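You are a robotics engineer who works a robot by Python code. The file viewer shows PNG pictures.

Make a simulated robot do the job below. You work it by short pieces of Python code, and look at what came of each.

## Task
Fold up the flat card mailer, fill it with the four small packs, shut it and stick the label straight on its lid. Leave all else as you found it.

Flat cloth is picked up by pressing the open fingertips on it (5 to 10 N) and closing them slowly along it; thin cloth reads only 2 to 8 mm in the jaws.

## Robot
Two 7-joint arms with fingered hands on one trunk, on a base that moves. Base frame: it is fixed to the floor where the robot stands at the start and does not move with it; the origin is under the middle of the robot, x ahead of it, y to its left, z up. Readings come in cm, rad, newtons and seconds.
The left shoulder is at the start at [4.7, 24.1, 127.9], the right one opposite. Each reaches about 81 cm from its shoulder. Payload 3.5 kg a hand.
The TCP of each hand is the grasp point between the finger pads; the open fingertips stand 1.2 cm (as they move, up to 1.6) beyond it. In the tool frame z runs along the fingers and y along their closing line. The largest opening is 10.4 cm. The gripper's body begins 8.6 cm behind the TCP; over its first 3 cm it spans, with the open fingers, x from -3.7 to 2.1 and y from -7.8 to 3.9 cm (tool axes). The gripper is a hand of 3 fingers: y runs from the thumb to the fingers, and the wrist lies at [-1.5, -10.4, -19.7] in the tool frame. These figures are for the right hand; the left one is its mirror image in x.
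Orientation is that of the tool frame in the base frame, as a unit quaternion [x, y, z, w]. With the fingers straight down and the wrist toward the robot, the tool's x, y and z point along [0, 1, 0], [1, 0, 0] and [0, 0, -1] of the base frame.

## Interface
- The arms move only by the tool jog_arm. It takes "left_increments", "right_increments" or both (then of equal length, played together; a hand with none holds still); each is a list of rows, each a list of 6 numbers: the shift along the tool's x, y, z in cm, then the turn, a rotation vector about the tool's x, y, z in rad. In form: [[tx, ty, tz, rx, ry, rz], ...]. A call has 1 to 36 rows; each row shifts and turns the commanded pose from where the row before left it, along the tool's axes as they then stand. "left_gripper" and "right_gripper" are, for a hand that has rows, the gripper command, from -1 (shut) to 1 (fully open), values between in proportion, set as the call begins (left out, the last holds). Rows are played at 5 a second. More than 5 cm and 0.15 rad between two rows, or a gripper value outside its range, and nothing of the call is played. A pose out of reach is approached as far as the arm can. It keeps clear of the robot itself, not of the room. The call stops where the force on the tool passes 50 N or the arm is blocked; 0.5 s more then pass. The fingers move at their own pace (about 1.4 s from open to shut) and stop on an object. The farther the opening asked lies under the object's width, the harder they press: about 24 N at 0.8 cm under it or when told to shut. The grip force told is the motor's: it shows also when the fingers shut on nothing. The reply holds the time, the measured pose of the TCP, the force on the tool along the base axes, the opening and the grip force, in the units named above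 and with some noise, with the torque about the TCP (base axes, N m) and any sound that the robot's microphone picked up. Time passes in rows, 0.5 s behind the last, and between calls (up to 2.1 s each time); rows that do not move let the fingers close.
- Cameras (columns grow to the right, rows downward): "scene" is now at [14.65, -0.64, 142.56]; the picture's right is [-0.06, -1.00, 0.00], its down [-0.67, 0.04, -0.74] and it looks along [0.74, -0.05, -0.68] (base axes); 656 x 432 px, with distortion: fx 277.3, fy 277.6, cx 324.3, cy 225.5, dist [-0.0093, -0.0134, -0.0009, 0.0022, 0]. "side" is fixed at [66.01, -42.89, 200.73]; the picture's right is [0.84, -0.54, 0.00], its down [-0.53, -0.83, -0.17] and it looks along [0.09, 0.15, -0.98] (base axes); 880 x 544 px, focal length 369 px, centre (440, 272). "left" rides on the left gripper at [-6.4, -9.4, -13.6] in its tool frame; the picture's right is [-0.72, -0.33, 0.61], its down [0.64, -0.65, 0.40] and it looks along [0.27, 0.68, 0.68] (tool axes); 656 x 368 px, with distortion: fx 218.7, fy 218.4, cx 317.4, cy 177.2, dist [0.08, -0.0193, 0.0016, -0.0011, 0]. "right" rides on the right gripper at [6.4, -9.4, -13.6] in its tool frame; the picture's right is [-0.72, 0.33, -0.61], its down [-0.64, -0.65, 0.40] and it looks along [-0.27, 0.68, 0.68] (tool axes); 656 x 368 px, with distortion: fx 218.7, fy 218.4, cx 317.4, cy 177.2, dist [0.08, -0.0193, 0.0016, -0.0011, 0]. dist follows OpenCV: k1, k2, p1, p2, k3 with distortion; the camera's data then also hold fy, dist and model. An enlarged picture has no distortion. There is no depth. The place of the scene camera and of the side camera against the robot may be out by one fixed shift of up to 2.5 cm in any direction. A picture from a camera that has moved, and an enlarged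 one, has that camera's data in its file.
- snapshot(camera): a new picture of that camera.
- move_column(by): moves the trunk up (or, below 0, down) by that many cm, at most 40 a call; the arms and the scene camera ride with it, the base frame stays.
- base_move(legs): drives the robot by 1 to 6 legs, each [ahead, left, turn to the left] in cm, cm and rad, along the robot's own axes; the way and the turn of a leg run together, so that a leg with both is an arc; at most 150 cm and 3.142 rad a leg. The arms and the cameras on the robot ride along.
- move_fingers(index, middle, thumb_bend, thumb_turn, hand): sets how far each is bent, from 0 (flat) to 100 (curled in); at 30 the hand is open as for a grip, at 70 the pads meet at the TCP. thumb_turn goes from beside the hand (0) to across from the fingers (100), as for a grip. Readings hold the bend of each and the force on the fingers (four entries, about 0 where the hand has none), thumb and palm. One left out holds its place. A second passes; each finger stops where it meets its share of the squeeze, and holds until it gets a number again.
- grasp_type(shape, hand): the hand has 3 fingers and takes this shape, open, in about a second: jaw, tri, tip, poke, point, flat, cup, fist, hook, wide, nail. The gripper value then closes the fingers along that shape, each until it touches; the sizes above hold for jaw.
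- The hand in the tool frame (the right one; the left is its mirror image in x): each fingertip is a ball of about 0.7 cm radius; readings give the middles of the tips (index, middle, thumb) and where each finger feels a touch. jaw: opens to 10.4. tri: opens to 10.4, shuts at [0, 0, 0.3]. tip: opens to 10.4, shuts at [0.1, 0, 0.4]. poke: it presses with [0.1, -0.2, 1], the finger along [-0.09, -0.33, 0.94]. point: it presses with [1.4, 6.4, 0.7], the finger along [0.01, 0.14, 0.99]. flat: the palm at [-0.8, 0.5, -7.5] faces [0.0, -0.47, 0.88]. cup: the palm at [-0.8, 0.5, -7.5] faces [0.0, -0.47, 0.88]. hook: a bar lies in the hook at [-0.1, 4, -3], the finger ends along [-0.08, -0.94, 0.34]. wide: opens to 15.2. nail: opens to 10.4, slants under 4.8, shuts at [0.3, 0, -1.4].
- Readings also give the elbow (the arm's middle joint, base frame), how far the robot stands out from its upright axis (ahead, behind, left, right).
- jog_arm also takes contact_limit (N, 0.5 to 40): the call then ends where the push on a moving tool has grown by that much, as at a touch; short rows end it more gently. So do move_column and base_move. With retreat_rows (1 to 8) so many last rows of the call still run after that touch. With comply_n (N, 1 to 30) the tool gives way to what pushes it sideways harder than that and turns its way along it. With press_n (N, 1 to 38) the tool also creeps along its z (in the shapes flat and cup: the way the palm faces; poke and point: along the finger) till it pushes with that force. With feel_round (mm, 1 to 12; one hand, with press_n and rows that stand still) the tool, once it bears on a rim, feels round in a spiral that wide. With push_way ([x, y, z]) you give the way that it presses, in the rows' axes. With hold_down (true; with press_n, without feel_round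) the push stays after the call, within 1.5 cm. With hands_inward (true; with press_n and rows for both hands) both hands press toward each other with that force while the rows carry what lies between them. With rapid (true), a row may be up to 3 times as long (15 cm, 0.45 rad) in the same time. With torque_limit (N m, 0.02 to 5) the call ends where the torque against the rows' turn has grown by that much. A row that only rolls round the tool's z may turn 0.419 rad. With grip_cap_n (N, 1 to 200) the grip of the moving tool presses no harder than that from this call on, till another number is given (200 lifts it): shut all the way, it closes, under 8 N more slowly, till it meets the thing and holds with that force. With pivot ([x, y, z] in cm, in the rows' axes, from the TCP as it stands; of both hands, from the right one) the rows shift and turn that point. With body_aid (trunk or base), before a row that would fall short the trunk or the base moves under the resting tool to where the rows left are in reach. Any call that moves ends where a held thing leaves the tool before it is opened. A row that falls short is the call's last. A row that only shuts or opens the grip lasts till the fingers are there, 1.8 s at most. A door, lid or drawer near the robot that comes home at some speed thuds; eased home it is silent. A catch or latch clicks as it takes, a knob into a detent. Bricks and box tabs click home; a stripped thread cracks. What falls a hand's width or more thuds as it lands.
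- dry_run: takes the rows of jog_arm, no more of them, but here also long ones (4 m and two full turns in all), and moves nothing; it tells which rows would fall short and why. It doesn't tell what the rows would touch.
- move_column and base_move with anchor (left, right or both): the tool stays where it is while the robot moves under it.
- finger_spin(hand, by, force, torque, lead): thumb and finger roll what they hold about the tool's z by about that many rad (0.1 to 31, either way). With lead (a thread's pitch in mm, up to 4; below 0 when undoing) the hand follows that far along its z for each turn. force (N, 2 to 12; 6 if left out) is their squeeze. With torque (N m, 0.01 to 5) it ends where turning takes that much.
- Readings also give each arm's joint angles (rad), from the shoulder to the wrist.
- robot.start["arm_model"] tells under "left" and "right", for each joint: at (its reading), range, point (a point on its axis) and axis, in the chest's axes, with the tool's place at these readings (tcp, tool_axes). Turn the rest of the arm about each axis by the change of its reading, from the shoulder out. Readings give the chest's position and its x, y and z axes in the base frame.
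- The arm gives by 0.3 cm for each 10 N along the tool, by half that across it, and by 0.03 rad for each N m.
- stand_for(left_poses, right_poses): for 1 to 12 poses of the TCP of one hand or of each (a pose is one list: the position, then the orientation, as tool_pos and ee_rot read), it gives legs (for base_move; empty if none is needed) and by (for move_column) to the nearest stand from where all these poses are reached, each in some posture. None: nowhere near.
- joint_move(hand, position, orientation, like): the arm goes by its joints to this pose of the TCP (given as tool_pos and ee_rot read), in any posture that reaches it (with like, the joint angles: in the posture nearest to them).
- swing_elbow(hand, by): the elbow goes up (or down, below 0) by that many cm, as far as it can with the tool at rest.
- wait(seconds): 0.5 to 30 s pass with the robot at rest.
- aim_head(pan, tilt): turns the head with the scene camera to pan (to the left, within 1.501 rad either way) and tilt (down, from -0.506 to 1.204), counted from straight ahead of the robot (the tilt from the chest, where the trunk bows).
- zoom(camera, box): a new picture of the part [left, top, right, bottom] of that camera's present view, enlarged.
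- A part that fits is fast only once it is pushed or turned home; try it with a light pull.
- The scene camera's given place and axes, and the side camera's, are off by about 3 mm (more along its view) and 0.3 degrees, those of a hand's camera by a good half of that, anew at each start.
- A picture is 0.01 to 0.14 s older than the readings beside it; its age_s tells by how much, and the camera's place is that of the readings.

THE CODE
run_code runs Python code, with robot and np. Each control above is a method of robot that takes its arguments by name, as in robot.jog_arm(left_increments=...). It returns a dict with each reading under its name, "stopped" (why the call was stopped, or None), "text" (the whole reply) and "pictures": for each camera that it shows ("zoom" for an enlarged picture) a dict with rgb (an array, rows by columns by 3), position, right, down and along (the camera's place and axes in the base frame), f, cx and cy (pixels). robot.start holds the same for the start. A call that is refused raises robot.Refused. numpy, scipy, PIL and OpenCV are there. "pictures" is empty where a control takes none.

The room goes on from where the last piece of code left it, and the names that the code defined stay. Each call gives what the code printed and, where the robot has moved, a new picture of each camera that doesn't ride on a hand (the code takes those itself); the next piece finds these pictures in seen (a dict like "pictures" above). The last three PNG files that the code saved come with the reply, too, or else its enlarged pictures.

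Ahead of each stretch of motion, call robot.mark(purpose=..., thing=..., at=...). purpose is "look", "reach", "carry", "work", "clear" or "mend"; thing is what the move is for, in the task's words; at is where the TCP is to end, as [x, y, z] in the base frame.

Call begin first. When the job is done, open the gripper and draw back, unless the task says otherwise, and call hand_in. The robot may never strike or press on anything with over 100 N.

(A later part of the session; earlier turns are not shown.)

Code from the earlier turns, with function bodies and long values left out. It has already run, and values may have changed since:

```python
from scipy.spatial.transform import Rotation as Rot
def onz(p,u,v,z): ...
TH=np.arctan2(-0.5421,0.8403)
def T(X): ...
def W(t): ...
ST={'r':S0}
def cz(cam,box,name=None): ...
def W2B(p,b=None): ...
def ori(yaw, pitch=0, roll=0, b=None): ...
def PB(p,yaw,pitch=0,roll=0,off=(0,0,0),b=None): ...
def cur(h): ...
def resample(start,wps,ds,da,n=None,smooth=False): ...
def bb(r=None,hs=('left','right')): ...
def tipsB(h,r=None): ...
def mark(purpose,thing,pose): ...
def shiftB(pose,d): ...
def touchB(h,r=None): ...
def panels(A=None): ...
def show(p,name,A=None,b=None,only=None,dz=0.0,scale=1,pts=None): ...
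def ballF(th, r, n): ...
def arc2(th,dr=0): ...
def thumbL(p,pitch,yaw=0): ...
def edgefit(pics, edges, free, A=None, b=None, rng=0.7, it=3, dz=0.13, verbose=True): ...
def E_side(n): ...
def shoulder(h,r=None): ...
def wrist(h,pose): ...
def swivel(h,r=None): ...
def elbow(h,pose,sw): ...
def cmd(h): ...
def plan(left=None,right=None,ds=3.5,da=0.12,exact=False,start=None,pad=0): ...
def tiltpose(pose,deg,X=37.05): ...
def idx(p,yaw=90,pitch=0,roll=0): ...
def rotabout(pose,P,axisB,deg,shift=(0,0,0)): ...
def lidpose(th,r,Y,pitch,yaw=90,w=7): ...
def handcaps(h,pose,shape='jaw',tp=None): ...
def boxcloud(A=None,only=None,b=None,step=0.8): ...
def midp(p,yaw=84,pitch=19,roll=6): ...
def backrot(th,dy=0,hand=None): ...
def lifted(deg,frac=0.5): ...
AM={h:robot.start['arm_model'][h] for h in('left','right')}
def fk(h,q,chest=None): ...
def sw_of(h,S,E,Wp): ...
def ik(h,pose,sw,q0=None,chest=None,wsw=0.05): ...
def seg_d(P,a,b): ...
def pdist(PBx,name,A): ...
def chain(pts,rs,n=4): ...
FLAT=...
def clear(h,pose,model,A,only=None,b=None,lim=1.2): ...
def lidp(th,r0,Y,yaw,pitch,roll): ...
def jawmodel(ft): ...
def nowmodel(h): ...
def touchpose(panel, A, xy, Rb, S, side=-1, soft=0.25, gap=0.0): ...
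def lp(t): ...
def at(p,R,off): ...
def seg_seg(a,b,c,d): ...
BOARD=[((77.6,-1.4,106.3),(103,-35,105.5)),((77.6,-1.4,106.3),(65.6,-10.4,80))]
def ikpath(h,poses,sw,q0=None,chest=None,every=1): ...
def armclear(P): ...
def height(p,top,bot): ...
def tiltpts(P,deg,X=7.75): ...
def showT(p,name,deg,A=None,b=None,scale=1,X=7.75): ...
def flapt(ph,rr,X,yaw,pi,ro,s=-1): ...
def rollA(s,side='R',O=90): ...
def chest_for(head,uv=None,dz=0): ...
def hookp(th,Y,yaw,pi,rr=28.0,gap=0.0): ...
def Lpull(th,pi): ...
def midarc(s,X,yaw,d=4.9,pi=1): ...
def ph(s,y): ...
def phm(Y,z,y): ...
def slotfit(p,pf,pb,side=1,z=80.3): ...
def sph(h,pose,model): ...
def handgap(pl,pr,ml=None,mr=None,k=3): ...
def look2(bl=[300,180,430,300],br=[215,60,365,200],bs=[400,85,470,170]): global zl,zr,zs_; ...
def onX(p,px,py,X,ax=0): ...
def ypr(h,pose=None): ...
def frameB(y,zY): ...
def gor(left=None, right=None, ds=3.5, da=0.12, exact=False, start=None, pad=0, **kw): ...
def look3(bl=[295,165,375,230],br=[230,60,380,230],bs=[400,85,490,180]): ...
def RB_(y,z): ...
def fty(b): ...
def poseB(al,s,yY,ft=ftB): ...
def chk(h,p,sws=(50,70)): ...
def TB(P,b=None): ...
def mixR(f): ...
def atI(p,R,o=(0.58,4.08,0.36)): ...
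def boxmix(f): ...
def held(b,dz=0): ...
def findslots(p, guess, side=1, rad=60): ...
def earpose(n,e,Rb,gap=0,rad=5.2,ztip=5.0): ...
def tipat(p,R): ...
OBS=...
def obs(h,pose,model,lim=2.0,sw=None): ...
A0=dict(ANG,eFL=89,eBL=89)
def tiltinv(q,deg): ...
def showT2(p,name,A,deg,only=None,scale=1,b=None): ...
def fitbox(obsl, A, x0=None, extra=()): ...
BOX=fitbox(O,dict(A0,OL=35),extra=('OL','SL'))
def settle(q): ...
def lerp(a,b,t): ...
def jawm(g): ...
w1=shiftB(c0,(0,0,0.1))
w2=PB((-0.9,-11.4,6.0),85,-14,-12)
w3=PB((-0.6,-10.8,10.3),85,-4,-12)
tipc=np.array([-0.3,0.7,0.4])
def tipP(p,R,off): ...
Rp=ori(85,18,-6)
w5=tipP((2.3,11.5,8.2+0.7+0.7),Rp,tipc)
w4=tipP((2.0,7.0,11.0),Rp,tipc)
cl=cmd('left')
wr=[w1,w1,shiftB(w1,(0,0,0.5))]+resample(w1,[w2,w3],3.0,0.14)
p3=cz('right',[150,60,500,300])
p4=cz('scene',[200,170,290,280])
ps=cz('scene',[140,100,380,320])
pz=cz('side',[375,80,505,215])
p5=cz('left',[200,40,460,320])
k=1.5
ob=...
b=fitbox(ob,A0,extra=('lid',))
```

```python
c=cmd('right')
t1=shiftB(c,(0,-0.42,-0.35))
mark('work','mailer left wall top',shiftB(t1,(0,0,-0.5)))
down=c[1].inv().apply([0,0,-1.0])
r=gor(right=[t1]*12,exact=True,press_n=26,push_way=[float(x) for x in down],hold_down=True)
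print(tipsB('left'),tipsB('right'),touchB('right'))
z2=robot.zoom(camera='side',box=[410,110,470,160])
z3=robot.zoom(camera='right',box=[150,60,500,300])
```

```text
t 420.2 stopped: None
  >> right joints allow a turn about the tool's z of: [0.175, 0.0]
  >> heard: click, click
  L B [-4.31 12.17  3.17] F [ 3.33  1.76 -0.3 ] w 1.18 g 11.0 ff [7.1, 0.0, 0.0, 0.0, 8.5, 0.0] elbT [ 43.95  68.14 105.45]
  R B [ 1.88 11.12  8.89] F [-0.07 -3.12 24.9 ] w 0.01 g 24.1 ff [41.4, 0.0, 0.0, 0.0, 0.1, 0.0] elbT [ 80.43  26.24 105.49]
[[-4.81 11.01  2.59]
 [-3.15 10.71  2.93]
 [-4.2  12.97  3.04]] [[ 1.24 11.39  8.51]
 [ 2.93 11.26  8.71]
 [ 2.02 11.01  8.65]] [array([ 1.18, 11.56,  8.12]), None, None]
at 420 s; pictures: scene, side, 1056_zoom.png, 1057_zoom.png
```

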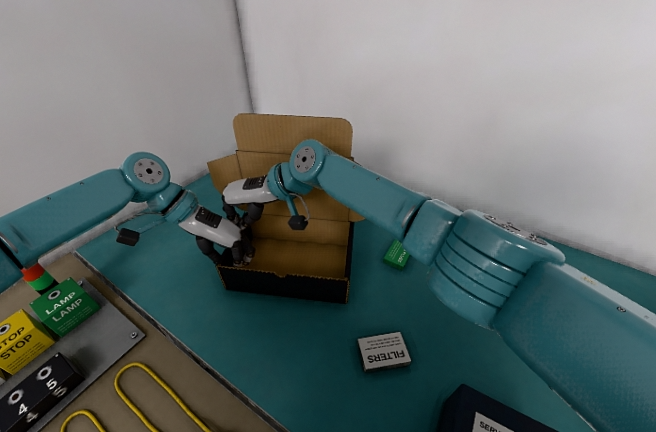

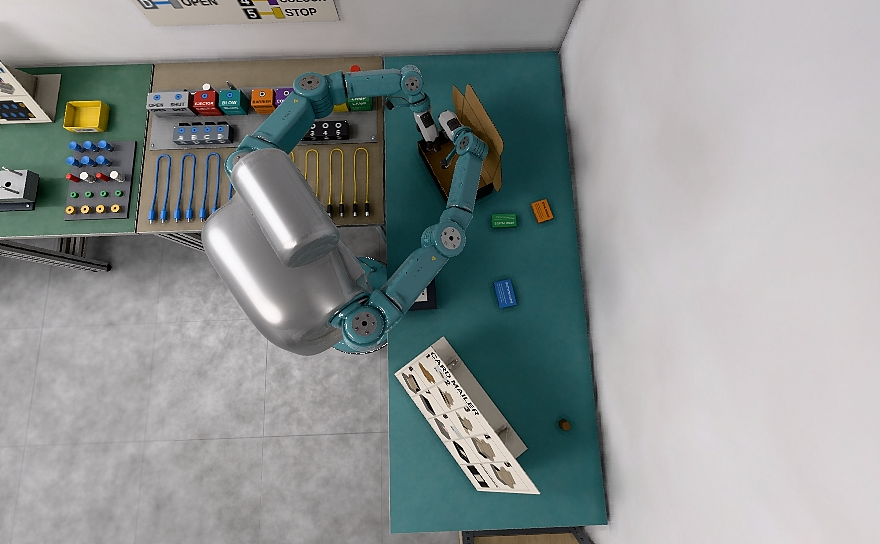

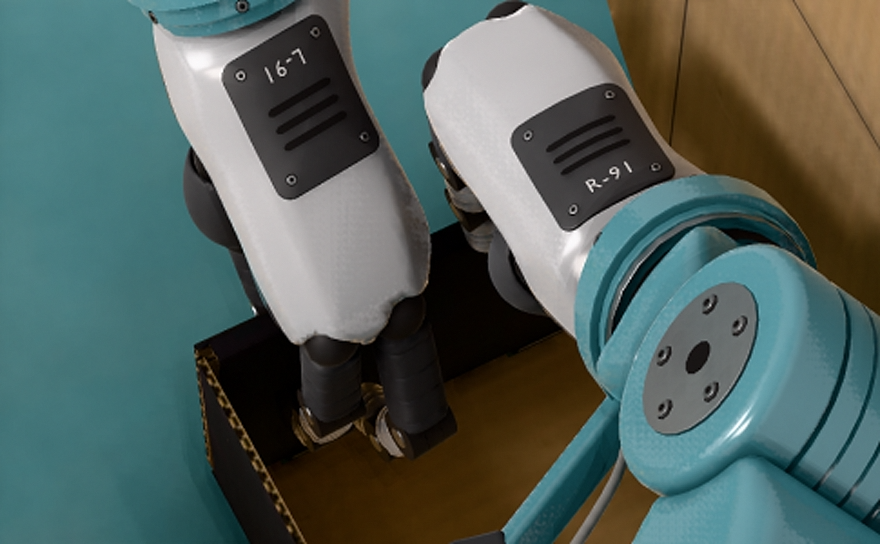

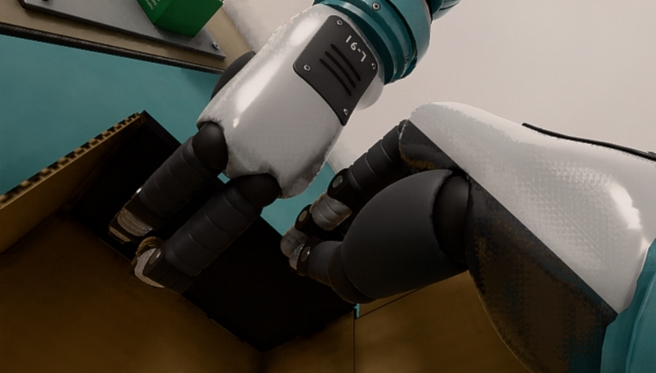

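```python
print('swivel R',swivel('right'),'L',swivel('left'))
print(AM['right']['range']); print(AM['left']['range'])
print({k:np.round(v,1).tolist() for k,v in FLAT.items()})
print(BOARD, OBS, TH)
p1=cz('side',[470,185,570,247]); show(p1,'a.png',A0,only=['x'])
p2=cz('side',[465,262,545,322]); show(p2,'b.png',A0,only=['x'])
p3=cz('scene',[340,320,430,385]); show(p3,'c.png',A0,only=['x'])
```

```text
swivel R 63.08430532216187 L 79.8044062249776
[[-1.15192, 2.96706], [-0.40143, 2.56563], [-2.56563, 2.56563], [0.03491, 2.51327], [-2.86234, 2.86234], [-2.00713, 2.00713], [-3.00197, 3.00197]]
[[-1.15192, 2.96706], [-0.40143, 2.56563], [-2.56563, 2.56563], [0.03491, 2.51327], [-2.86234, 2.86234], [-2.00713, 2.00713], [-3.00197, 3.00197]]
{'index': [[1.1, 9.5, -2.2, 0.7], [1.1, 8.8, -2.9, 0.8], [1.1, 8.2, -3.6, 0.9], [1.1, 7.6, -4.3, 0.9], [1.1, 6.9, -5.0, 1.0], [1.1, 6.0, -5.7, 1.0], [1.0, 5.1, -6.4, 1.1], [1.0, 4.1, -7.0, 1.1], [1.0, 3.2, -7.7, 1.2]], 'middle': [[-1.1, 10.6, -2.0, 0.7], [-1.1, 9.9, -2.7, 0.8], [-1.1, 9.1, -3.4, 0.9], [-1.1, 8.4, -4.2, 0.9], [-1.1, 7.6, -4.9, 1.0], [-1.1, 6.5, -5.6, 1.0], [-1.0, 5.4, -6.3, 1.1], [-1.0, 4.3, -7.0, 1.1], [-1.0, 3.2, -7.7, 1.2]], 'thumb': [[6.3, 3.3, -4.9, 0.8], [6.3, 2.9, -5.1, 0.8], [6.3, 2.4, -5.2, 0.8], [6.3, 2.0, -5.4, 0.9], [6.3, 1.6, -5.6, 0.9], [6.0, 1.1, -5.9, 1.0], [5.6, 0.6, -6.3, 1.1], [5.3, 0.2, -6.6, 1.2], [5.0, -0.3, -7.0, 1.2], [4.2, -0.6, -7.4, 1.3], [3.3, -1.0, -7.8, 1.4], [2.4, -1.3, -8.2, 1.4], [1.6, -1.7, -8.6, 1.5]], 'body': [[0.0, 0.9, -9.0, 2.3], [-0.1, -0.3, -10.0, 2.4], [-0.2, -1.6, -10.9, 2.5], [-0.4, -2.8, -11.9, 2.6], [-0.5, -4.0, -12.8, 2.7], [-0.6, -4.6, -13.2, 2.9], [-0.8, -5.2, -13.6, 3.2], [-0.9, -5.7, -14.1, 3.4], [-1.0, -6.3, -14.5, 3.6], [-1.1, -7.3, -15.8, 3.9], [-1.2, -8.4, -17.1, 4.2], [-1.4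, -9.4, -18.4, 4.5], [-1.5, -10.4, -19.7, 4.8], [3.0, -8.0, -15.0, 1.3], [4.7, -8.9, -14.6, 1.8], [6.4, -9.8, -14.2, 2.2]]}
[((77.6, -1.4, 106.3), (103, -35, 105.5)), ((77.6, -1.4, 106.3), (65.6, -10.4, 80))] {'black': ([23, 68, 80], [48.5, 76.5, 84.5]), 'mods': ([0, 79.5, 80], [56.6, 89, 87.6]), 'plate': ([0, 67, 80], [58.1, 91, 80.6]), 'lamp': ([50, 85.7, 80], [54, 89.7, 92.6]), 'table': ([-50, 38, 70], [126, 104, 80]), 'wall': ([-50, 104.5, 70], [200, 110, 200])} -0.5729417468929071
at 420 s; pictures: a.png, b.png, c.png
```

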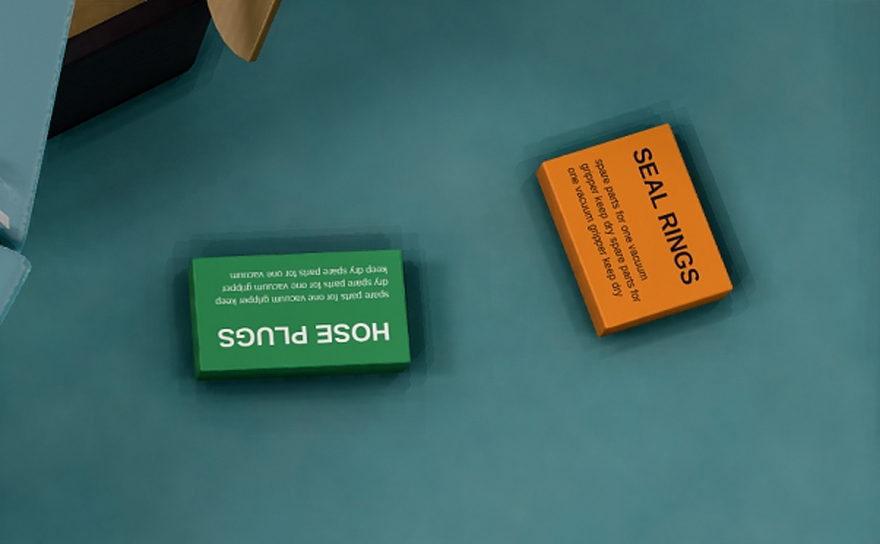

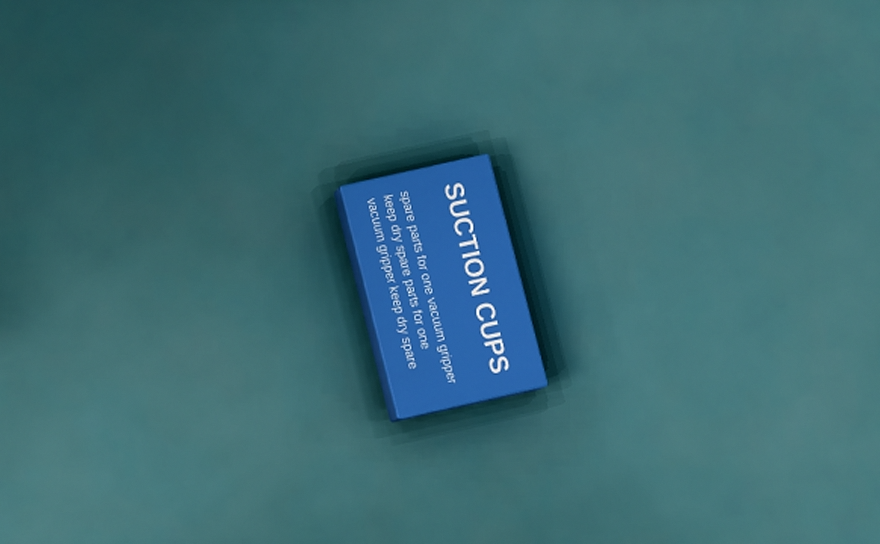

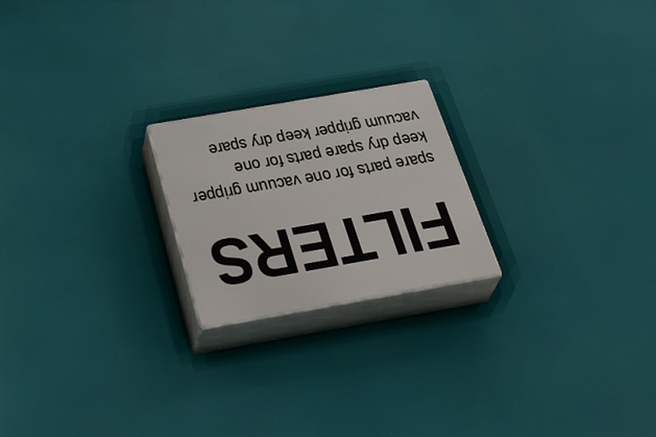

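```python
PK={}
def packfit(n,p,px,h):
    C=np.array([T(onz(p,x,y,80+h))[:2] for x,y in px]); c=C.mean(0)
    e1=(C[1]-C[0]+C[2]-C[3])/2; e2=(C[3]-C[0]+C[2]-C[1])/2
    if np.linalg.norm(e1)>np.linalg.norm(e2): e1,e2=e2,e1
    nrm=np.array([e2[1],-e2[0]]); 
    if nrm@np.array([0.7,0.7])<0: nrm=-nrm
    PK[n]=dict(c=c,yaw=float(np.degrees(np.arctan2(nrm[1],nrm[0]))),w=float(np.linalg.norm(e1)),l=float(np.linalg.norm(e2)),h=h); print(n,PK[n])
packfit('green',p1,[(193,258),(401,249),(410,362),(199,372)],1.3)
packfit('orange',p1,[(545,162),(668,123),(732,289),(606,330)],1.5)
packfit('blue',p2,[(341,186),(488,154),(547,384),(399,419)],1.5)
packfit('white',p3,[(147,125),(428,79),(502,275),(201,329)],1.5)
TB0=dict(u=0,v=0,a=0)
def PT(p,yaw,pitch=0,roll=0,off=(0,0,0)): return PB(p,yaw,pitch,roll,off,b=TB0)
def chestat(head,dz,bow,uv=(39.8,16.5)):
    # rough chest model: at dz=0 (present) or higher with less bow
    c,CA=chest_for(head,uv,dz); 
    return c,CA
print(robot.start['text'][:1500] if 'text' in robot.start else '')
```

```text
green {'c': array([100.92,  39.22]), 'yaw': 92.6082897247394, 'w': 4.486671459940089, 'l': 7.970845618587682, 'h': 1.3}
orange {'c': array([113.81,  42.48]), 'yaw': 17.11832771522878, 'w': 5.072280500321477, 'l': 6.960673825652046, 'h': 1.5}
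blue {'c': array([100.52,  14.73]), 'yaw': 12.358600916862823, 'w': 5.391251598143001, 'l': 8.434706880633714, 'h': 1.5}
white {'c': array([78.7 , 32.58]), 'yaw': 43.959542186875396, 'w': 4.963067571800003, 'l': 7.457682470518826, 'h': 1.5}
time_s: 0.0
left_tool_pos: [44.24, 30.08, 95.99]
left_ee_rot: [0.707, 0.707, 0.0, 0.0]
left_wrist_force: [-0.2, 0.0, -0.1]
left_torque: [0.01, -0.02, -0.02]
left_gripper_width: 10.37
left_grasp_force: 0.0
left_shape: jaw
left_bend: [30.0, 30.0, 30.0, 97.0]
left_finger forces: [0.0, 0.0, 0.1, 0.0, 0.0, 0.0]
left_fingertips: [[-0.63, 5.72, 0.26], [1.11, 5.88, 0.37], [0.01, -5.95, 0.22]]
left_joint angles: [0.192, 0.614, -0.099, 2.161, 0.463, -1.506, 0.4]
left_elbow: [10.72, 40.96, 103.69]
right_tool_pos: [46.09, -10.84, 91.84]
right_ee_rot: [0.707, 0.707, 0.0, 0.0]
right_wrist_force: [-0.5, -0.1, 0.3]
right_torque: [0.0, -0.01, 0.01]
right_gripper_width: 10.36
right_grasp_force: 0.1
right_shape: jaw
right_bend: [30.0, 30.0, 30.0, 97.0]
right_finger forces: [0.1, 0.0, 0.0, 0.0, 0.0, 0.0]
right_fingertips: [[0.6, 5.79, 0.28], [-1.03, 5.92, 0.35], [-0.04, -5.91, 0.25]]
right_joint angles: [0.312, 0.098, -0.492, 1.97, -0.108, -1.566, 0.489]
right_elbow: [14.33, -25.85, 99.28]
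trunk travel left (down, up): [-37.5, 37.9]
robot x, y, heading: [0.38, 0.2, -0.002]
stands out: [53.6, 24.0, 48.5, 32.0]
chest position: [2.66, 0.06, 128.13]
chest axes: [[0.9972, 0.0, -0.0753], [0.0, 1.0, 0.0], [0.0753, 0.0, 0.9972]]
head pan, tilt: [-0.063, 0.742]
at 420 s; pictures: none, as the robot has not moved
```

```python
def chestm(head,z,uv=(39.8,16.5)):
    t=(z-113.35)/14.8; ahead=6.9-4.6*t if t<=1 else max(2.3-2.3*(t-1),0); bow=np.radians(11-6.7*t if t<=1 else max(4.3-4.3*(t-1),0))
    Rz=Rot.from_euler('z',np.radians(head)+TH); c=W([uv[0],uv[1],0])+Rz.apply([ahead,0,0])+[0,0,z]
    return c,(Rz*Rot.from_euler('y',bow)).as_matrix()
print(chestm(37.7,113.35)[0],ST['r']['chest position'])
def tryp(h,pose,ch,sws=(30,50,70,90,110),q0=None):
    for sw in sws:
        q=q0
        q,e,P=ik(h,pose,sw,q,ch)
        print('   sw',sw,'e%.1f'%e,'q',q.round(2),'elb',T(P[3]).round(0),'wr',T(P[5]).round(0),armclear(P))
qR=np.array([0.8,0.3,-0.8,1.6,0.6,-1.3,0.3])
for n in ['green','orange','blue','white']:
    k=PK[n]; pose=PT((k['c'][0],k['c'][1],1.35),k['yaw'])
    for head,z in ((37.7,113.35),(37.7,128),(37.7,138),(60,128)):
        print(n,head,z); tryp('right',pose,chestm(head,z),(50,80,110),qR)
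```

```text
[ 49.26  -7.12 113.35] [49.41, -6.97, 113.3]
green 37.7 113.35
   sw 50 e0.0 q [ 1.08  0.53 -0.71  1.26  1.21 -1.22 -0.59] elb [87.  6. 98.] wr [103.  29. 101.] (6.4, 13.9)
   sw 80 e0.0 q [ 1.38  0.68 -1.32  1.26  1.6  -0.9  -0.53] elb [ 91.   4. 104.] wr [103.  29. 101.] (5.2, 20.5)
   sw 110 e0.0 q [ 1.75  0.66 -1.99  1.26  2.11 -0.6  -0.66] elb [ 92.   5. 112.] wr [103.  29. 101.] (8.2, 25.4)
green 37.7 128
   sw 50 e1.0 q [ 1.22  0.16 -2.1   0.2   2.84 -0.75 -1.43] elb [ 81.  15. 114.] wr [102.  28. 101.] (17.0, 24.0)
   sw 80 e1.0 q [ 1.22  0.16 -2.1   0.2   2.84 -0.75 -1.43] elb [ 81.  15. 114.] wr [102.  28. 101.] (17.0, 24.0)
   sw 110 e1.0 q [ 1.22  0.16 -2.1   0.2   2.84 -0.75 -1.43] elb [ 81.  15. 114.] wr [102.  28. 101.] (17.0, 24.0)
green 37.7 138
   sw 50 e6.2 q [ 1.01  0.13 -1.97  0.2   2.84 -0.49 -1.6 ] elb [ 77.  13. 120.] wr [ 96.  26. 104.] (19.9, 23.8)
   sw 80 e6.2 q [ 1.01  0.13 -1.97  0.2   2.84 -0.49 -1.6 ] elb [ 77.  13. 120.] wr [ 96.  26. 104.] (19.9, 23.8)
   sw 110 e6.2 q [ 1.01  0.13 -1.97  0.2   2.84 -0.49 -1.6 ] elb [ 77.  13. 120.] wr [ 96.  26. 104.] (19.9, 23.8)
green 60 128
   sw 50 e0.0 q [ 0.44  0.69 -0.22  1.1   1.22 -0.98 -0.89] elb [ 85.   8. 107.] wr [103.  29. 101.] (11.1, 20.4)
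   sw 80 e0.0 q [ 0.63  0.92 -0.81  1.1   1.62 -0.7  -0.83] elb [ 89.   7. 112.] wr [103.  29. 101.] (13.8, 25.7)
   sw 110 e0.0 q [ 1.06  1.01 -1.62  1.1   2.22 -0.44 -1.01] elb [ 91.   9. 118.] wr [103.  29. 101.] (18.5, 28.0)
orange 37.7 113.35
   sw 50 e0.0 q [ 1.34  0.22 -0.86  0.69  0.42 -1.1   0.76] elb [ 86.  16. 102.] wr [104.  38. 101.] (11.6, 17.0)
   sw 80 e0.0 q [ 1.49  0.3  -1.39  0.69  0.83 -0.99  0.93] elb [ 88.  16. 106.] wr [104.  38. 101.] (11.4, 20.2)
   sw 110 e0.0 q [ 1.67  0.28 -1.94  0.69  1.25 -0.83  1.05] elb [ 88.  16. 109.] wr [104.  38. 101.] (12.1, 23.0)
orange 37.7 128
   sw 50 e6.2 q [ 1.26  0.04 -2.55  0.2   1.77 -0.37  1.05] elb [ 79.  17. 114.] wr [ 99.  33. 102.] (18.7, 23.4)
   sw 80 e6.2 q [ 1.26  0.04 -2.55  0.2   1.77 -0.37  1.05] elb [ 79.  17. 114.] wr [ 99.  33. 102.] (18.7, 23.4)
   sw 110 e6.2 q [ 1.26  0.04 -2.55  0.2   1.77 -0.37  1.05] elb [ 79.  17. 114.] wr [ 99.  33. 102.] (18.7, 23.4)
orange 37.7 138
   sw 50 e12.1 q [ 0.94  0.07 -0.92  0.2   0.07 -0.35  1.12] elb [ 76.  15. 121.] wr [ 95.  29. 105.] (21.8, 24.8)
   sw 80 e12.1 q [ 1.08  0.04 -2.55  0.2   1.31 -0.25  1.51] elb [ 76.  15. 121.] wr [ 95.  29. 105.] (21.8, 24.8)
   sw 110 e12.1 q [ 1.08  0.04 -2.55  0.2   1.31 -0.25  1.51] elb [ 76.  15. 121.] wr [ 95.  29. 105.] (21.8, 24.8)
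orange 60 128
   sw 50 e0.0 q [ 0.91  0.51 -0.57  0.5   0.33 -0.74  0.79] elb [ 85.  20. 111.] wr [104.  38. 101.] (20.5, 24.5)
   sw 80 e0.0 q [ 1.02  0.59 -1.14  0.5   0.7  -0.68  0.97] elb [ 87.  20. 113.] wr [104.  38. 101.] (21.0, 26.2)
   sw 110 e0.0 q [ 1.17  0.61 -1.73  0.5   1.09 -0.57  1.11] elb [ 87.  21. 115.] wr [104.  38. 101.] (22.1, 27.7)
blue 37.7 113.35
   sw 50 e0.0 q [ 0.23  0.79 -0.04  2.16  0.39 -1.55  0.82] elb [ 77. -12.  92.] wr [ 91.  11. 101.] (3.2, 14.4)
   sw 80 e0.0 q [ 0.45  1.22 -0.52  2.16  0.55 -1.33  1.24] elb [ 83. -16. 102.] wr [ 91.  11. 101.] (4.0, 17.9)
   sw 110 e0.0 q [ 2.06  1.3  -2.36  2.16  0.61 -1.06  1.67] elb [ 87. -14. 114.] wr [ 91.  11. 101.] (6.4, 18.4)
blue 37.7 128
   sw 50 e0.0 q [ 0.18  0.65 -0.3   1.65  0.18 -1.09  0.85] elb [ 73. -10. 104.] wr [ 91.  11. 101.] (2.6, 16.8)
   sw 80 e0.0 q [ 0.48  0.96 -0.89  1.65  0.3  -1.    1.29] elb [ 80. -13. 111.] wr [ 91.  11. 101.] (2.3, 18.4)
   sw 110 e0.0 q [ 1.15  1.04 -1.83  1.65  0.36 -0.86  1.76] elb [ 85. -10. 119.] wr [ 91.  11. 101.] (9.3, 18.4)
blue 37.7 138
   sw 50 e0.0 q [ 0.26  0.52 -0.45  1.17  0.08 -0.75  0.9 ] elb [ 72.  -7. 112.] wr [ 91.  11. 101.] (2.6, 18.1)
   sw 80 e0.0 q [ 0.48  0.73 -1.03  1.17  0.18 -0.71  1.35] elb [ 77.  -8. 117.] wr [ 91.  11. 101.] (6.3, 18.4)
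   sw 110 e0.0 q [ 0.86  0.78 -1.73  1.17  0.24 -0.65  1.81] elb [ 82.  -6. 122.] wr [ 91.  11. 101.] (10.6, 18.4)
blue 60 128
   sw 50 e0.0 q [-0.41  0.45  0.46  1.89  0.2  -1.05  0.68] elb [ 70.  -8. 103.] wr [ 91.  11. 101.] (0.2, 16.1)
   sw 80 e0.0 q [-0.59  0.83  0.24  1.89  0.21 -0.96  1.19] elb [ 78. -12. 111.] wr [ 91.  11. 101.] (1.7, 18.3)
   sw 110 e0.0 q [-0.68  1.24 -0.02  1.89  0.17 -0.88  1.73] elb [ 85. -10. 119.] wr [ 91.  11. 101.] (9.3, 18.4)
white 37.7 113.35
   sw 50 e0.0 q [ 0.73  0.59 -1.02  2.39  0.23 -1.75  1.08] elb [82.  0. 91.] wr [ 72.  24. 101.] (4.7, 7.2)
   sw 80 e0.0 q [ 1.3   0.72 -1.62  2.39  0.43 -1.59  1.56] elb [ 90.   2. 102.] wr [ 72.  24. 101.] (4.0, 13.9)
   sw 110 e0.0 q [ 1.86  0.56 -2.19  2.39  0.54 -1.35  2.  ] elb [ 91.   8. 114.] wr [ 72.  24. 101.] (10.0, 14.0)
white 37.7 128
   sw 50 e0.0 q [ 0.46  0.54 -1.08  1.89  0.04 -1.23  1.06] elb [ 75.  -4. 103.] wr [ 72.  24. 101.] (1.0, 13.9)
   sw 80 e0.0 q [ 0.94  0.62 -1.68  1.89  0.16 -1.19  1.52] elb [ 83.   0. 111.] wr [ 72.  24. 101.] (6.5, 14.0)
   sw 110 e0.0 q [ 1.38  0.46 -2.24  1.89  0.25 -1.1   1.99] elb [ 86.   7. 119.] wr [ 72.  24. 101.] (15.9, 14.0)
white 37.7 138
   sw 50 e0.0 q [ 0.38  0.41 -1.13  1.45 -0.08 -0.9   1.12] elb [ 72.  -2. 112.] wr [ 72.  24. 101.] (7.7, 14.0)
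   sw 80 e0.0 q [ 0.75  0.47 -1.69  1.45  0.02 -0.91  1.58] elb [ 78.   2. 117.] wr [ 72.  24. 101.] (10.2, 14.0)
   sw 110 e0.0 q [ 1.08  0.34 -2.23  1.45  0.12 -0.89  2.04] elb [ 81.   8. 122.] wr [ 72.  24. 101.] (17.0, 14.0)
white 60 128
   sw 50 e0.0 q [-0.13  0.71 -0.55  2.15 -0.13 -1.25  1.14] elb [ 78.  -3. 104.] wr [ 72.  24. 101.] (0.7, 14.0)
   sw 80 e0.0 q [ 0.4   0.99 -1.23  2.15 -0.05 -1.3   1.63] elb [ 87.   2. 110.] wr [ 72.  24. 101.] (9.9, 14.0)
   sw 110 e0.0 q [ 1.18  0.93 -2.17  2.15  0.04 -1.3   2.13] elb [ 91.  12. 117.] wr [ 72.  24. 101.] (19.3, 14.0)
at 420 s; pictures: none, as the robot has not moved
```

```python
def jac(h,q,ch=None):
    p,R,P=fk(h,q,ch); J=np.zeros((6,7))
    for i in range(7):
        d=np.zeros(7); d[i]=1e-5; p2,R2,_=fk(h,q+d,ch); J[:3,i]=(p2-p)/1e-5; J[3:,i]=(R2*R.inv()).as_rotvec()/1e-5*30
    return p,R,P,J
def minnorm(h,q,wps,ch=None,wt=None,verbose=False,ds=1.5,da=0.06):
    q=np.array(q,float); p,R,P=fk(h,q,ch); Wt=np.diag(1/np.array(wt if wt is not None else [1]*7,float)); out=[]
    for x in resample((p,R),wps,ds,da):
        for _ in range(2):
            p,R,P,J=jac(h,q,ch); e=np.r_[x[0]-p,(x[1]*R.inv()).as_rotvec()*30]
            q=q+Wt@J.T@np.linalg.solve(J@Wt@J.T+1.0*np.eye(6),e)
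        p,R,P=fk(h,q,ch); out.append((q.copy(),P,np.linalg.norm(x[0]-p)))
    return out
qa=[1.531,0.298,-1.466,1.234,1.412,-1.208,-0.817]
for wt in ([1]*7,[4,4,2,2,1,1,1],[1,1,1,1,0.2,0.2,0.2]):
    o=minnorm('right',qa,[w2,w3],wt=wt); print(T(o[-1][1][3]).round(1),'obs (89.96,12.24,108.16)')
    o=minnorm('right',o[-1][0],[w4,w5],wt=wt); print(T(o[-1][1][3]).round(1),'obs (80.46,26.27,106.17)',o[-1][0].round(2),ST['r']['right_joint angles'])
p,R,P=fk('right',ST['r']['right_joint angles']); print(T(P[3]),T(ST['r']['right_elbow']))
```

```text
[ 90.4  11.  107.6] obs (89.96,12.24,108.16)
[ 79.9  26.3 105.8] obs (80.46,26.27,106.17) [ 1.48 -0.15 -1.13  0.62  1.67 -0.84 -0.95] [1.477, -0.133, -1.192, 0.618, 1.765, -0.801, -0.986]
[ 90.5  10.9 107.8] obs (89.96,12.24,108.16)
[ 80.3  26.2 106.7] obs (80.46,26.27,106.17) [ 1.52 -0.13 -1.27  0.62  1.82 -0.79 -0.96] [1.477, -0.133, -1.192, 0.618, 1.765, -0.801, -0.986]
[ 90.6  10.9 108.6] obs (89.96,12.24,108.16)
[ 80.5  26.2 107.1] obs (80.46,26.27,106.17) [ 1.55 -0.13 -1.35  0.62  1.91 -0.77 -0.97] [1.477, -0.133, -1.192, 0.618, 1.765, -0.801, -0.986]
[ 80.13  26.02 105.56] [ 80.43  26.24 105.49]
at 420 s; pictures: none, as the robot has not moved
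```

```python
WT=[2,2,1.4,1.4,1,1,1]
def armsph(P):
    S,E,Wr=P[1],P[3],P[5]
    return np.vstack([np.c_[np.linspace(S,E,8),np.linspace(6.5,5.5,8)],np.c_[np.linspace(E,Wr,9),np.r_[5.8,5.2,[4.3]*7]]])
def handsph(h,pose,model):
    m=np.array([-1 if h=='left' else 1,1,1]); S=np.vstack(list(model.values())); nm=[f'{k}{i}' for k,v in model.items() for i in range(len(v))]
    return np.c_[pose[0]+pose[1].apply(S[:,:3]*m),S[:,3]],nm
def packbox(n):
    k=PK[n]; return k
def d_pack(Pw,k):
    Q=np.array([T(x) for x in Pw[:,:3]]); a=np.radians(k['yaw']); d=Q[:,:2]-k['c']; x=d@[np.cos(a),np.sin(a)]; y=d@[-np.sin(a),np.cos(a)]
    z0=80+k.get('z0',0); e=np.maximum(0,np.c_[np.abs(x)-k['w']/2,np.abs(y)-k['l']/2,np.maximum(Q[:,2]-z0-k['h'],z0-Q[:,2])]); return np.linalg.norm(e,axis=1)-Pw[:,3]
def simpath(h,wps,model,q=None,ch=None,A=None,skip=(),packs=None,show_=True,start=None,lim=3.0):
    q=np.array(ST['r'][h+'_joint angles'] if q is None else q,float); A=A or A0
    p,R,P=fk(h,q,ch); poses=resample(start or (p,R),wps,1.5,0.06); o=minnorm(h,q,wps,ch,WT) if start is None else minnorm(h,q,[start]+list(wps),ch,WT)[-len(poses):]
    best={}; S_all=[]
    def put(k,v,i,nm=''):
        if k not in best or v<best[k][0]: best[k]=(v,i,nm)
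    for i,(x,(qq,P,e)) in enumerate(zip(poses,o)):
        H,nm=handsph(h,x,model); Ar=armsph(P); S=np.vstack([H,Ar]); nm=nm+[f'arm{j}' for j in range(len(Ar))]; S_all.append(S); Pb=W2B(S[:,:3])
        for n in panels(A):
            if n in skip or n[0]=='e': continue
            d,_=pdist(Pb,n,A); d=d-S[:,3]; put(n,d.min(),i,nm[d.argmin()])
        for n in (packs if packs is not None else PK):
            if n in skip: continue
            d=d_pack(S,PK[n]); put(n,d.min(),i,nm[d.argmin()])
        Q=np.array([T(x_) for x_ in S[:,:3]])
        for k,(lo,hi) in dict(OBS,disp=([63.9,9.5,80],[78.5,22,87.3]),teal=([60,-57,76],[125,103,80])).items():
            if k in skip: continue
            d=np.linalg.norm(np.maximum(0,np.maximum(np.array(lo)-Q,Q-np.array(hi))),axis=1)-S[:,3]; put(k,d.min(),i,nm[d.argmin()])
        put('BOARD',armclear(P)[0]-8,i,'centre-8'); put('reach',3.3-e*5,i)
        lo,hi=np.array(AM[h]['range']).T; m=np.minimum(qq-lo,hi-qq); put('jlim',m.min()*10,i,f'q{m.argmin()+1}')
    if show_:
        print(h,len(poses),'pts; end q',o[-1][0].round(2),'sw',round(sw_of(h,*[o[-1][1][j] for j in (1,3,5)])),'elb',T(o[-1][1][3]).round(0),'board',round(best['BOARD'][0]+8,1))
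        print('    ',' '.join(f'{k}:{v[0]:.1f}@{v[1]}({v[2]})' for k,v in best.items() if v[0]<lim))
    return o[-1][0],S_all
def gap2(Sa,Sb):
    n=max(len(Sa),len(Sb)); g=[]
    for t in np.linspace(0,1,n):
        a=Sa[int(round(t*(len(Sa)-1)))]; b=Sb[int(round(t*(len(Sb)-1)))]
        g.append((np.linalg.norm(a[:,None,:3]-b[None,:,:3],axis=2)-a[:,None,3]-b[None,:,3]).min())
    return np.round(min(g),1),int(np.argmin(g)),n
def gopen(w): return (w/2+0.7-0.7)/2.6-1     # gripper value for a clear opening w
def pk_pose(n,z,dyaw=0): k=PK[n]; return PT((k['c'][0],k['c'][1],z),k['yaw']+dyaw)
cR=cur('right'); cL=cur('left')
gO=gopen(7.6)
Rw=[shiftB(cR,(0,-0.3,1.8)),PB((-1,0,12),65,10,-4),PB((-3,-14,12),35,4),PB((2,-26,10),5),PB((11,-29.5,8),-6),pk_pose('orange',5.0)]
qR1,SR=simpath('right',Rw,jawm(gO))
Lw=[shiftB(cL,(0,0,0.1)),PB((-4.3,11.9,10.2),-85),PB((-11,3,11.5),-45),PB((-16,-10,9),-5),pk_pose('white',5.0)]
qL1,SL=simpath('left',Lw,jawm(gO))
print(gap2(SR,SL), W2B(pk_pose('white',5)[0]), W2B(pk_pose('orange',5)[0]))
```

```text
right 41 pts; end q [ 1.54  0.36 -1.37  0.8   0.83 -1.09  0.94] sw 79 elb [ 89.  15. 107.] board 4.6
     lid:1.9@0(body11) tuck:1.2@0(body12) OR:2.7@14(thumb0) SR:2.7@14(thumb0) IR:2.7@13(thumb0) wR:-1.0@21(middle4) orange:2.9@39(middle0) BOARD:-3.4@27(centre-8)
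left 35 pts; end q [ 1.45 -0.17 -1.61  1.75  0.66 -1.89  1.9 ] sw 76 elb [ 59.  52. 104.] board 28.8
     F:1.7@21(middle0) OL:2.1@8(thumb0) SL:2.1@8(thumb0) IL:2.4@8(thumb0) OR:2.3@31(middle3) SR:2.5@31(middle3) IR:2.6@30(middle2) white:3.0@34(middle0) jlim:1.2@34(q6)
(np.float64(0.7), 5, 41) [-16.19 -18.72   5.  ] [ 19.61 -25.7    5.  ]
at 420 s; pictures: none, as the robot has not moved
```

```python
def place_pose(Y,z,X=-0.3,yaw=0): return PB((X,Y,z),yaw)
def trip_out(n,Y):
    # from over the box to over the pack
    a=pk_pose(n,5.5)
    if n=='orange': return [place_pose(Y,11),PB((-2,-16,11.5),0),PB((3,-26,10),-3),PB((11,-29,8),-8),a]
    if n=='green': return [place_pose(Y,11),PB((-2,-14,11.2),25),PB((2,-21,9),55),a]
    if n=='white': return [place_pose(Y,11),PB((-8,-11,11.2),8),PB((-15,-17,9),15),a]
    if n=='blue': return [place_pose(Y,11),PB((-2,-16,11.5),-3),PB((-3.5,-36,8),-12),a]
print({n:W2B(pk_pose(n,5)[0]).round(1).tolist() for n in PK})
for head,z,sw in ((58,127,75),(58,127,115),(50,123,115),(50,123,130)):
    ch=chestm(head,z); print('=====',head,z,sw)
    q,e,P=ik('right',place_pose(-4.6,11),sw,None,ch); print('start',q.round(2),round(e,2))
    for n,Y in (('blue',4.6),('white',-4.6),('green',4.6),('orange',-4.6)):
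        w=trip_out(n,Y); print(n)
        q,_=simpath('right',w+[pk_pose(n,1.35)],jawm(gO),q,ch,skip=('teal','table',n),lim=1.5)
        q,_=simpath('right',w[::-1]+[place_pose(Y,1.7)],jawm(gopen(5.3)),q,ch,skip=('teal','table','base',n),lim=1.5)
        q,_=simpath('right',[place_pose(Y,11)],jawm(gopen(6.3)),q,ch,show_=False)
```

```text
{'green': [6.6, -22.8, 5.0], 'orange': [19.6, -25.7, 5.0], 'blue': [-4.8, -44.5, 5.0], 'white': [-16.2, -18.7, 5.0]}
===== 58 127 75
start [ 1.12  0.58 -1.34  1.6   0.48 -1.5   1.58] 0.0
blue
right 43 pts; end q [ 0.72  1.52 -1.61  1.91  0.14 -0.84  2.12] sw 130 elb [ 89.  -6. 123.] board 13.6
     lid:0.4@0(middle4) wR:-0.4@19(middle4)
right 43 pts; end q [ 1.08  0.15 -1.42  0.93  0.39 -1.21  1.58] sw 72 elb [ 78.  28. 111.] board 14.0
     F:0.9@42(thumb4) B:0.9@42(middle4) lid:0.9@39(middle4) wR:0.1@22(middle4)
white
right 25 pts; end q [ 0.78  1.   -1.64  2.18  0.01 -1.32  1.8 ] sw 90 elb [ 89.   5. 112.] board 13.0
     F:1.5@15(index0) lid:0.4@5(middle4) OR:1.3@16(index0) SR:1.3@15(index0) IR:1.5@15(index0)
right 25 pts; end q [ 1.    0.49 -1.42  1.37  0.36 -1.28  1.64] sw 77 elb [ 85.  21. 110.] board 13.3
     F:0.9@24(thumb4) B:0.9@24(middle4) lid:0.9@21(middle4) OR:1.4@8(index0) SR:1.4@8(index0)
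green
right 35 pts; end q [ 0.99  0.98 -1.41  1.12  1.97 -0.52 -0.88] sw 100 elb [ 91.   8. 115.] board 16.3
     lid:0.4@5(middle4) wR:-1.2@25(middle5)
right 35 pts; end q [ 1.1   0.16 -1.47  0.93  0.43 -1.2   1.6 ] sw 75 elb [ 78.  29. 111.] board 16.6
     F:0.9@34(thumb4) B:0.9@34(middle4) lid:0.9@31(middle4) wR:-1.1@7(middle6)
orange
right 37 pts; end q [ 1.11  0.59 -1.36  0.52  0.83 -0.67  1.03] sw 90 elb [ 87.  20. 113.] board 17.1
     lid:0.4@5(middle4) wR:-0.4@13(middle4)
right 37 pts; end q [ 1.04  0.49 -1.47  1.37  0.39 -1.27  1.67] sw 80 elb [ 85.  21. 111.] board 17.1
     F:0.9@36(thumb4) B:0.9@36(middle4) lid:0.9@33(middle4) wR:0.1@22(middle4)
===== 58 127 115
start [ 1.67  0.49 -2.14  1.6   0.86 -1.17  1.99] 0.0
blue
right 43 pts; end q [ 1.73  1.46 -2.69  1.91  0.11 -0.83  2.25] sw 137 elb [ 90.  -4. 125.] board 13.7
     lid:0.4@0(middle4) wR:-0.4@19(middle4) jlim:-1.2@42(q3)
right 43 pts; end q [ 1.4   0.08 -2.16  0.93  0.94 -0.99  1.89] sw 116 elb [ 78.  32. 118.] board 13.6
     F:0.9@42(thumb4) B:0.9@42(middle4) lid:0.9@39(middle4) wR:0.1@22(middle4) jlim:-1.0@0(q3)
white
right 25 pts; end q [ 1.49  0.73 -2.52  2.18  0.11 -1.28  2.38] sw 126 elb [ 91.  17. 121.] board 22.3
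     F:1.5@15(index0) lid:0.4@5(middle4) OR:1.3@16(index0) SR:1.3@15(index0) IR:1.5@15(index0) jlim:0.4@24(q3)
right 25 pts; end q [ 1.49  0.37 -2.25  1.37  0.77 -1.01  2.1 ] sw 121 elb [ 85.  27. 120.] board 22.5
     F:0.9@24(thumb4) B:0.9@24(middle4) lid:0.9@21(middle4) OR:1.4@8(index0) SR:1.4@8(index0) jlim:0.4@0(q3)
green
right 35 pts; end q [ 1.62  0.76 -2.72  1.12  0.68  0.38  1.12] sw 153 elb [ 91.  16. 123.] board 23.1
     lid:0.4@5(middle4) wR:-1.2@25(middle5) jlim:-2.5@31(q3)
right 35 pts; end q [ 1.39  0.09 -2.14  0.93  0.92 -1.    1.88] sw 115 elb [ 78.  32. 117.] board 23.4
     F:0.9@34(thumb4) B:0.9@34(middle4) lid:0.9@31(middle4) wR:-1.1@7(middle6) jlim:-2.4@2(q3)
orange
right 37 pts; end q [ 1.33  0.54 -2.27  0.52  1.48 -0.48  1.19] sw 136 elb [ 87.  22. 116.] board 22.4
     lid:0.4@5(middle4) wR:-0.4@13(middle4)
right 37 pts; end q [ 1.49  0.37 -2.25  1.37  0.77 -1.01  2.1 ] sw 121 elb [ 85.  27. 120.] board 22.8
     F:0.9@36(thumb4) B:0.9@36(middle4) lid:0.9@33(middle4) wR:0.1@22(middle4) jlim:1.3@14(q3)
===== 50 123 115
start [ 1.77  0.33 -2.1   1.56  0.96 -1.18  1.9 ] 0.0
blue
right 43 pts; end q [ 1.89  1.39 -2.64  2.    0.28 -0.89  2.03] sw 126 elb [ 89.  -8. 122.] board 11.8
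     lid:0.4@0(middle4) wR:-0.4@19(middle4) jlim:-0.7@42(q3)
right 43 pts; end q [ 1.49 -0.06 -2.14  0.91  1.01 -1.03  1.78] sw 115 elb [ 77.  31. 116.] board 11.9
     F:0.9@42(thumb4) B:0.9@42(middle4) lid:0.9@39(middle4) wR:0.1@22(middle4) jlim:-0.6@0(q3)
white
right 25 pts; end q [ 1.64  0.64 -2.47  2.24  0.23 -1.28  2.27] sw 121 elb [ 91.  14. 119.] board 18.6
     F:1.5@15(index0) lid:0.4@5(middle4) OR:1.3@16(index0) SR:1.3@15(index0) IR:1.5@15(index0) jlim:0.9@24(q3)
right 25 pts; end q [ 1.6   0.24 -2.21  1.36  0.85 -1.04  1.99] sw 119 elb [ 85.  25. 118.] board 18.9
     F:0.9@24(thumb4) B:0.9@24(middle4) lid:0.9@21(middle4) OR:1.4@8(index0) SR:1.4@8(index0) jlim:1.0@0(q3)
green
right 35 pts; end q [ 1.81  0.43 -3.06  1.15  1.08  0.52  1.01] sw 171 elb [ 89.  19. 123.] board 20.1
     lid:0.4@5(middle4) wR:-1.2@25(middle5) jlim:-5.3@31(q3)
right 35 pts; end q [ 1.47 -0.05 -2.08  0.91  0.96 -1.05  1.76] sw 111 elb [ 78.  30. 115.] board 19.4
     F:0.9@34(thumb4) B:0.9@34(middle4) lid:0.9@31(middle4) wR:-1.1@7(middle6) jlim:-5.3@2(q3)
orange
right 37 pts; end q [ 1.43  0.42 -2.16  0.53  1.41 -0.59  1.1 ] sw 126 elb [ 87.  20. 114.] board 18.6
     lid:0.4@5(middle4) wR:-0.4@13(middle4)
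right 37 pts; end q [ 1.57  0.25 -2.16  1.36  0.83 -1.07  1.97] sw 116 elb [ 85.  25. 118.] board 18.8
     F:0.9@36(thumb4) B:0.9@36(middle4) lid:0.9@33(middle4) wR:0.1@22(middle4)
===== 50 123 130
start [ 1.92  0.23 -2.34  1.56  1.09 -1.02  2.01] 0.0
blue
right 43 pts; end q [ 2.11  1.23 -2.98  2.    0.24 -0.84  2.26] sw 139 elb [ 91.  -4. 125.] board 14.8
     lid:0.4@4(middle4) wR:-0.4@19(middle4) jlim:-6.3@39(q3)
right 43 pts; end q [ 1.56 -0.11 -2.3   0.91  1.15 -0.95  1.83] sw 126 elb [ 77.  31. 117.] board 14.7
     F:0.9@42(thumb4) B:0.9@42(middle4) lid:0.9@39(middle4) wR:0.1@22(middle4) jlim:-6.1@2(q3)
white
right 25 pts; end q [ 1.75  0.5  -2.63  2.24  0.25 -1.23  2.45] sw 132 elb [ 90.  18. 122.] board 20.6
     F:1.5@15(index0) lid:0.4@5(middle4) OR:1.3@16(index0) SR:1.3@15(index0) IR:1.5@15(index0) jlim:-0.6@24(q3)
right 25 pts; end q [ 1.69  0.15 -2.39  1.36  0.95 -0.94  2.09] sw 130 elb [ 83.  27. 121.] board 20.9
     F:0.9@24(thumb4) B:0.9@24(middle4) lid:0.9@21(middle4) OR:1.4@8(index0) SR:1.4@8(index0) jlim:-0.6@0(q3)
green
right 35 pts; end q [ 1.77  0.59 -2.77  1.15  0.58  0.39  1.28] sw 154 elb [ 91.  15. 122.] board 19.9
     lid:0.4@5(middle4) wR:-1.2@25(middle5) jlim:-2.8@31(q3)
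right 35 pts; end q [ 1.55 -0.11 -2.29  0.91  1.14 -0.95  1.83] sw 125 elb [ 77.  31. 117.] board 20.3
     F:0.9@34(thumb4) B:0.9@34(middle4) lid:0.9@31(middle4) wR:-1.1@7(middle6) jlim:-2.8@2(q3)
orange
right 37 pts; end q [ 1.49  0.37 -2.43  0.53  1.65 -0.52  1.1 ] sw 141 elb [ 87.  21. 115.] board 19.4
     lid:0.4@5(middle4) wR:-0.4@13(middle4) jlim:-0.5@26(q3)
right 37 pts; end q [ 1.7   0.14 -2.41  1.36  0.96 -0.93  2.1 ] sw 132 elb [ 83.  27. 121.] board 19.8
     F:0.9@36(thumb4) B:0.9@36(middle4) lid:0.9@33(middle4) wR:0.1@22(middle4) jlim:-0.9@9(q3)
at 420 s; pictures: none, as the robot has not moved
```

```python
cR=cur('right'); cL=cur('left')
Rw=[shiftB(cR,(0,0,0.2)),shiftB(cR,(0,-0.6,1.8)),PB((0.5,3,12),75,12,-5),PB((-5,-6,12.5),25,2)]
q,SR=simpath('right',Rw,jawm(-1)); _,SL=simpath('left',[cL],jawm(-0.3),show_=False); print(gap2(SR,SL))
ok=gap2(SR,SL)[0]>0.3
if ok:
    mark('clear','mailer left wall',Rw[-1])
    wr=[Rw[0],Rw[1]]+resample(Rw[1],Rw[2:],4.0,0.14)
    r=gor(right=wr,left=[cL]*len(wr),exact=True,left_gripper=-0.25,grip_cap_n=14)
    print(tipsB('left'))
    pz=cz('side',[375,80,505,215]); show(pz,'a.png',A0,scale=1.2)
```

```text
right 22 pts; end q [ 1.57  0.37 -1.39  1.86  0.79 -1.48  1.2 ] sw 78 elb [ 89.  14. 108.] board 11.0
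     lid:1.8@0(body11) tuck:1.2@0(body12) OL:1.6@0(index0) SL:1.5@0(index0) IL:1.5@0(index0)
(np.float64(1.7), 0, 22)
t 422.9 stopped: None
  >> left joints allow a turn about the tool's z of: [0.524, -3.84]
  >> right joints allow a turn about the tool's z of: [2.094, -2.443]
  L B [-4.39 12.3   3.17] F [ 0.04 -0.4  -0.4 ] w 4.02 g 0.0 ff [0.0, 0.1, 0.0, 0.1, 0.1, 0.0] elbT [ 44.08  67.92 105.79]
  R B [-4.96 -5.88 12.91] F [-0.07 -0.31  0.6 ] w 0.01 g 14.0 ff [0.1, 0.1, 0.0, 0.1, 0.1, 0.0] elbT [ 89.83  14.68 111.73]
[[-4.64  9.6   2.76]
 [-3.07  9.76  2.76]
 [-4.59 15.02  2.91]]
at 423 s; pictures: scene, side, a.png
```

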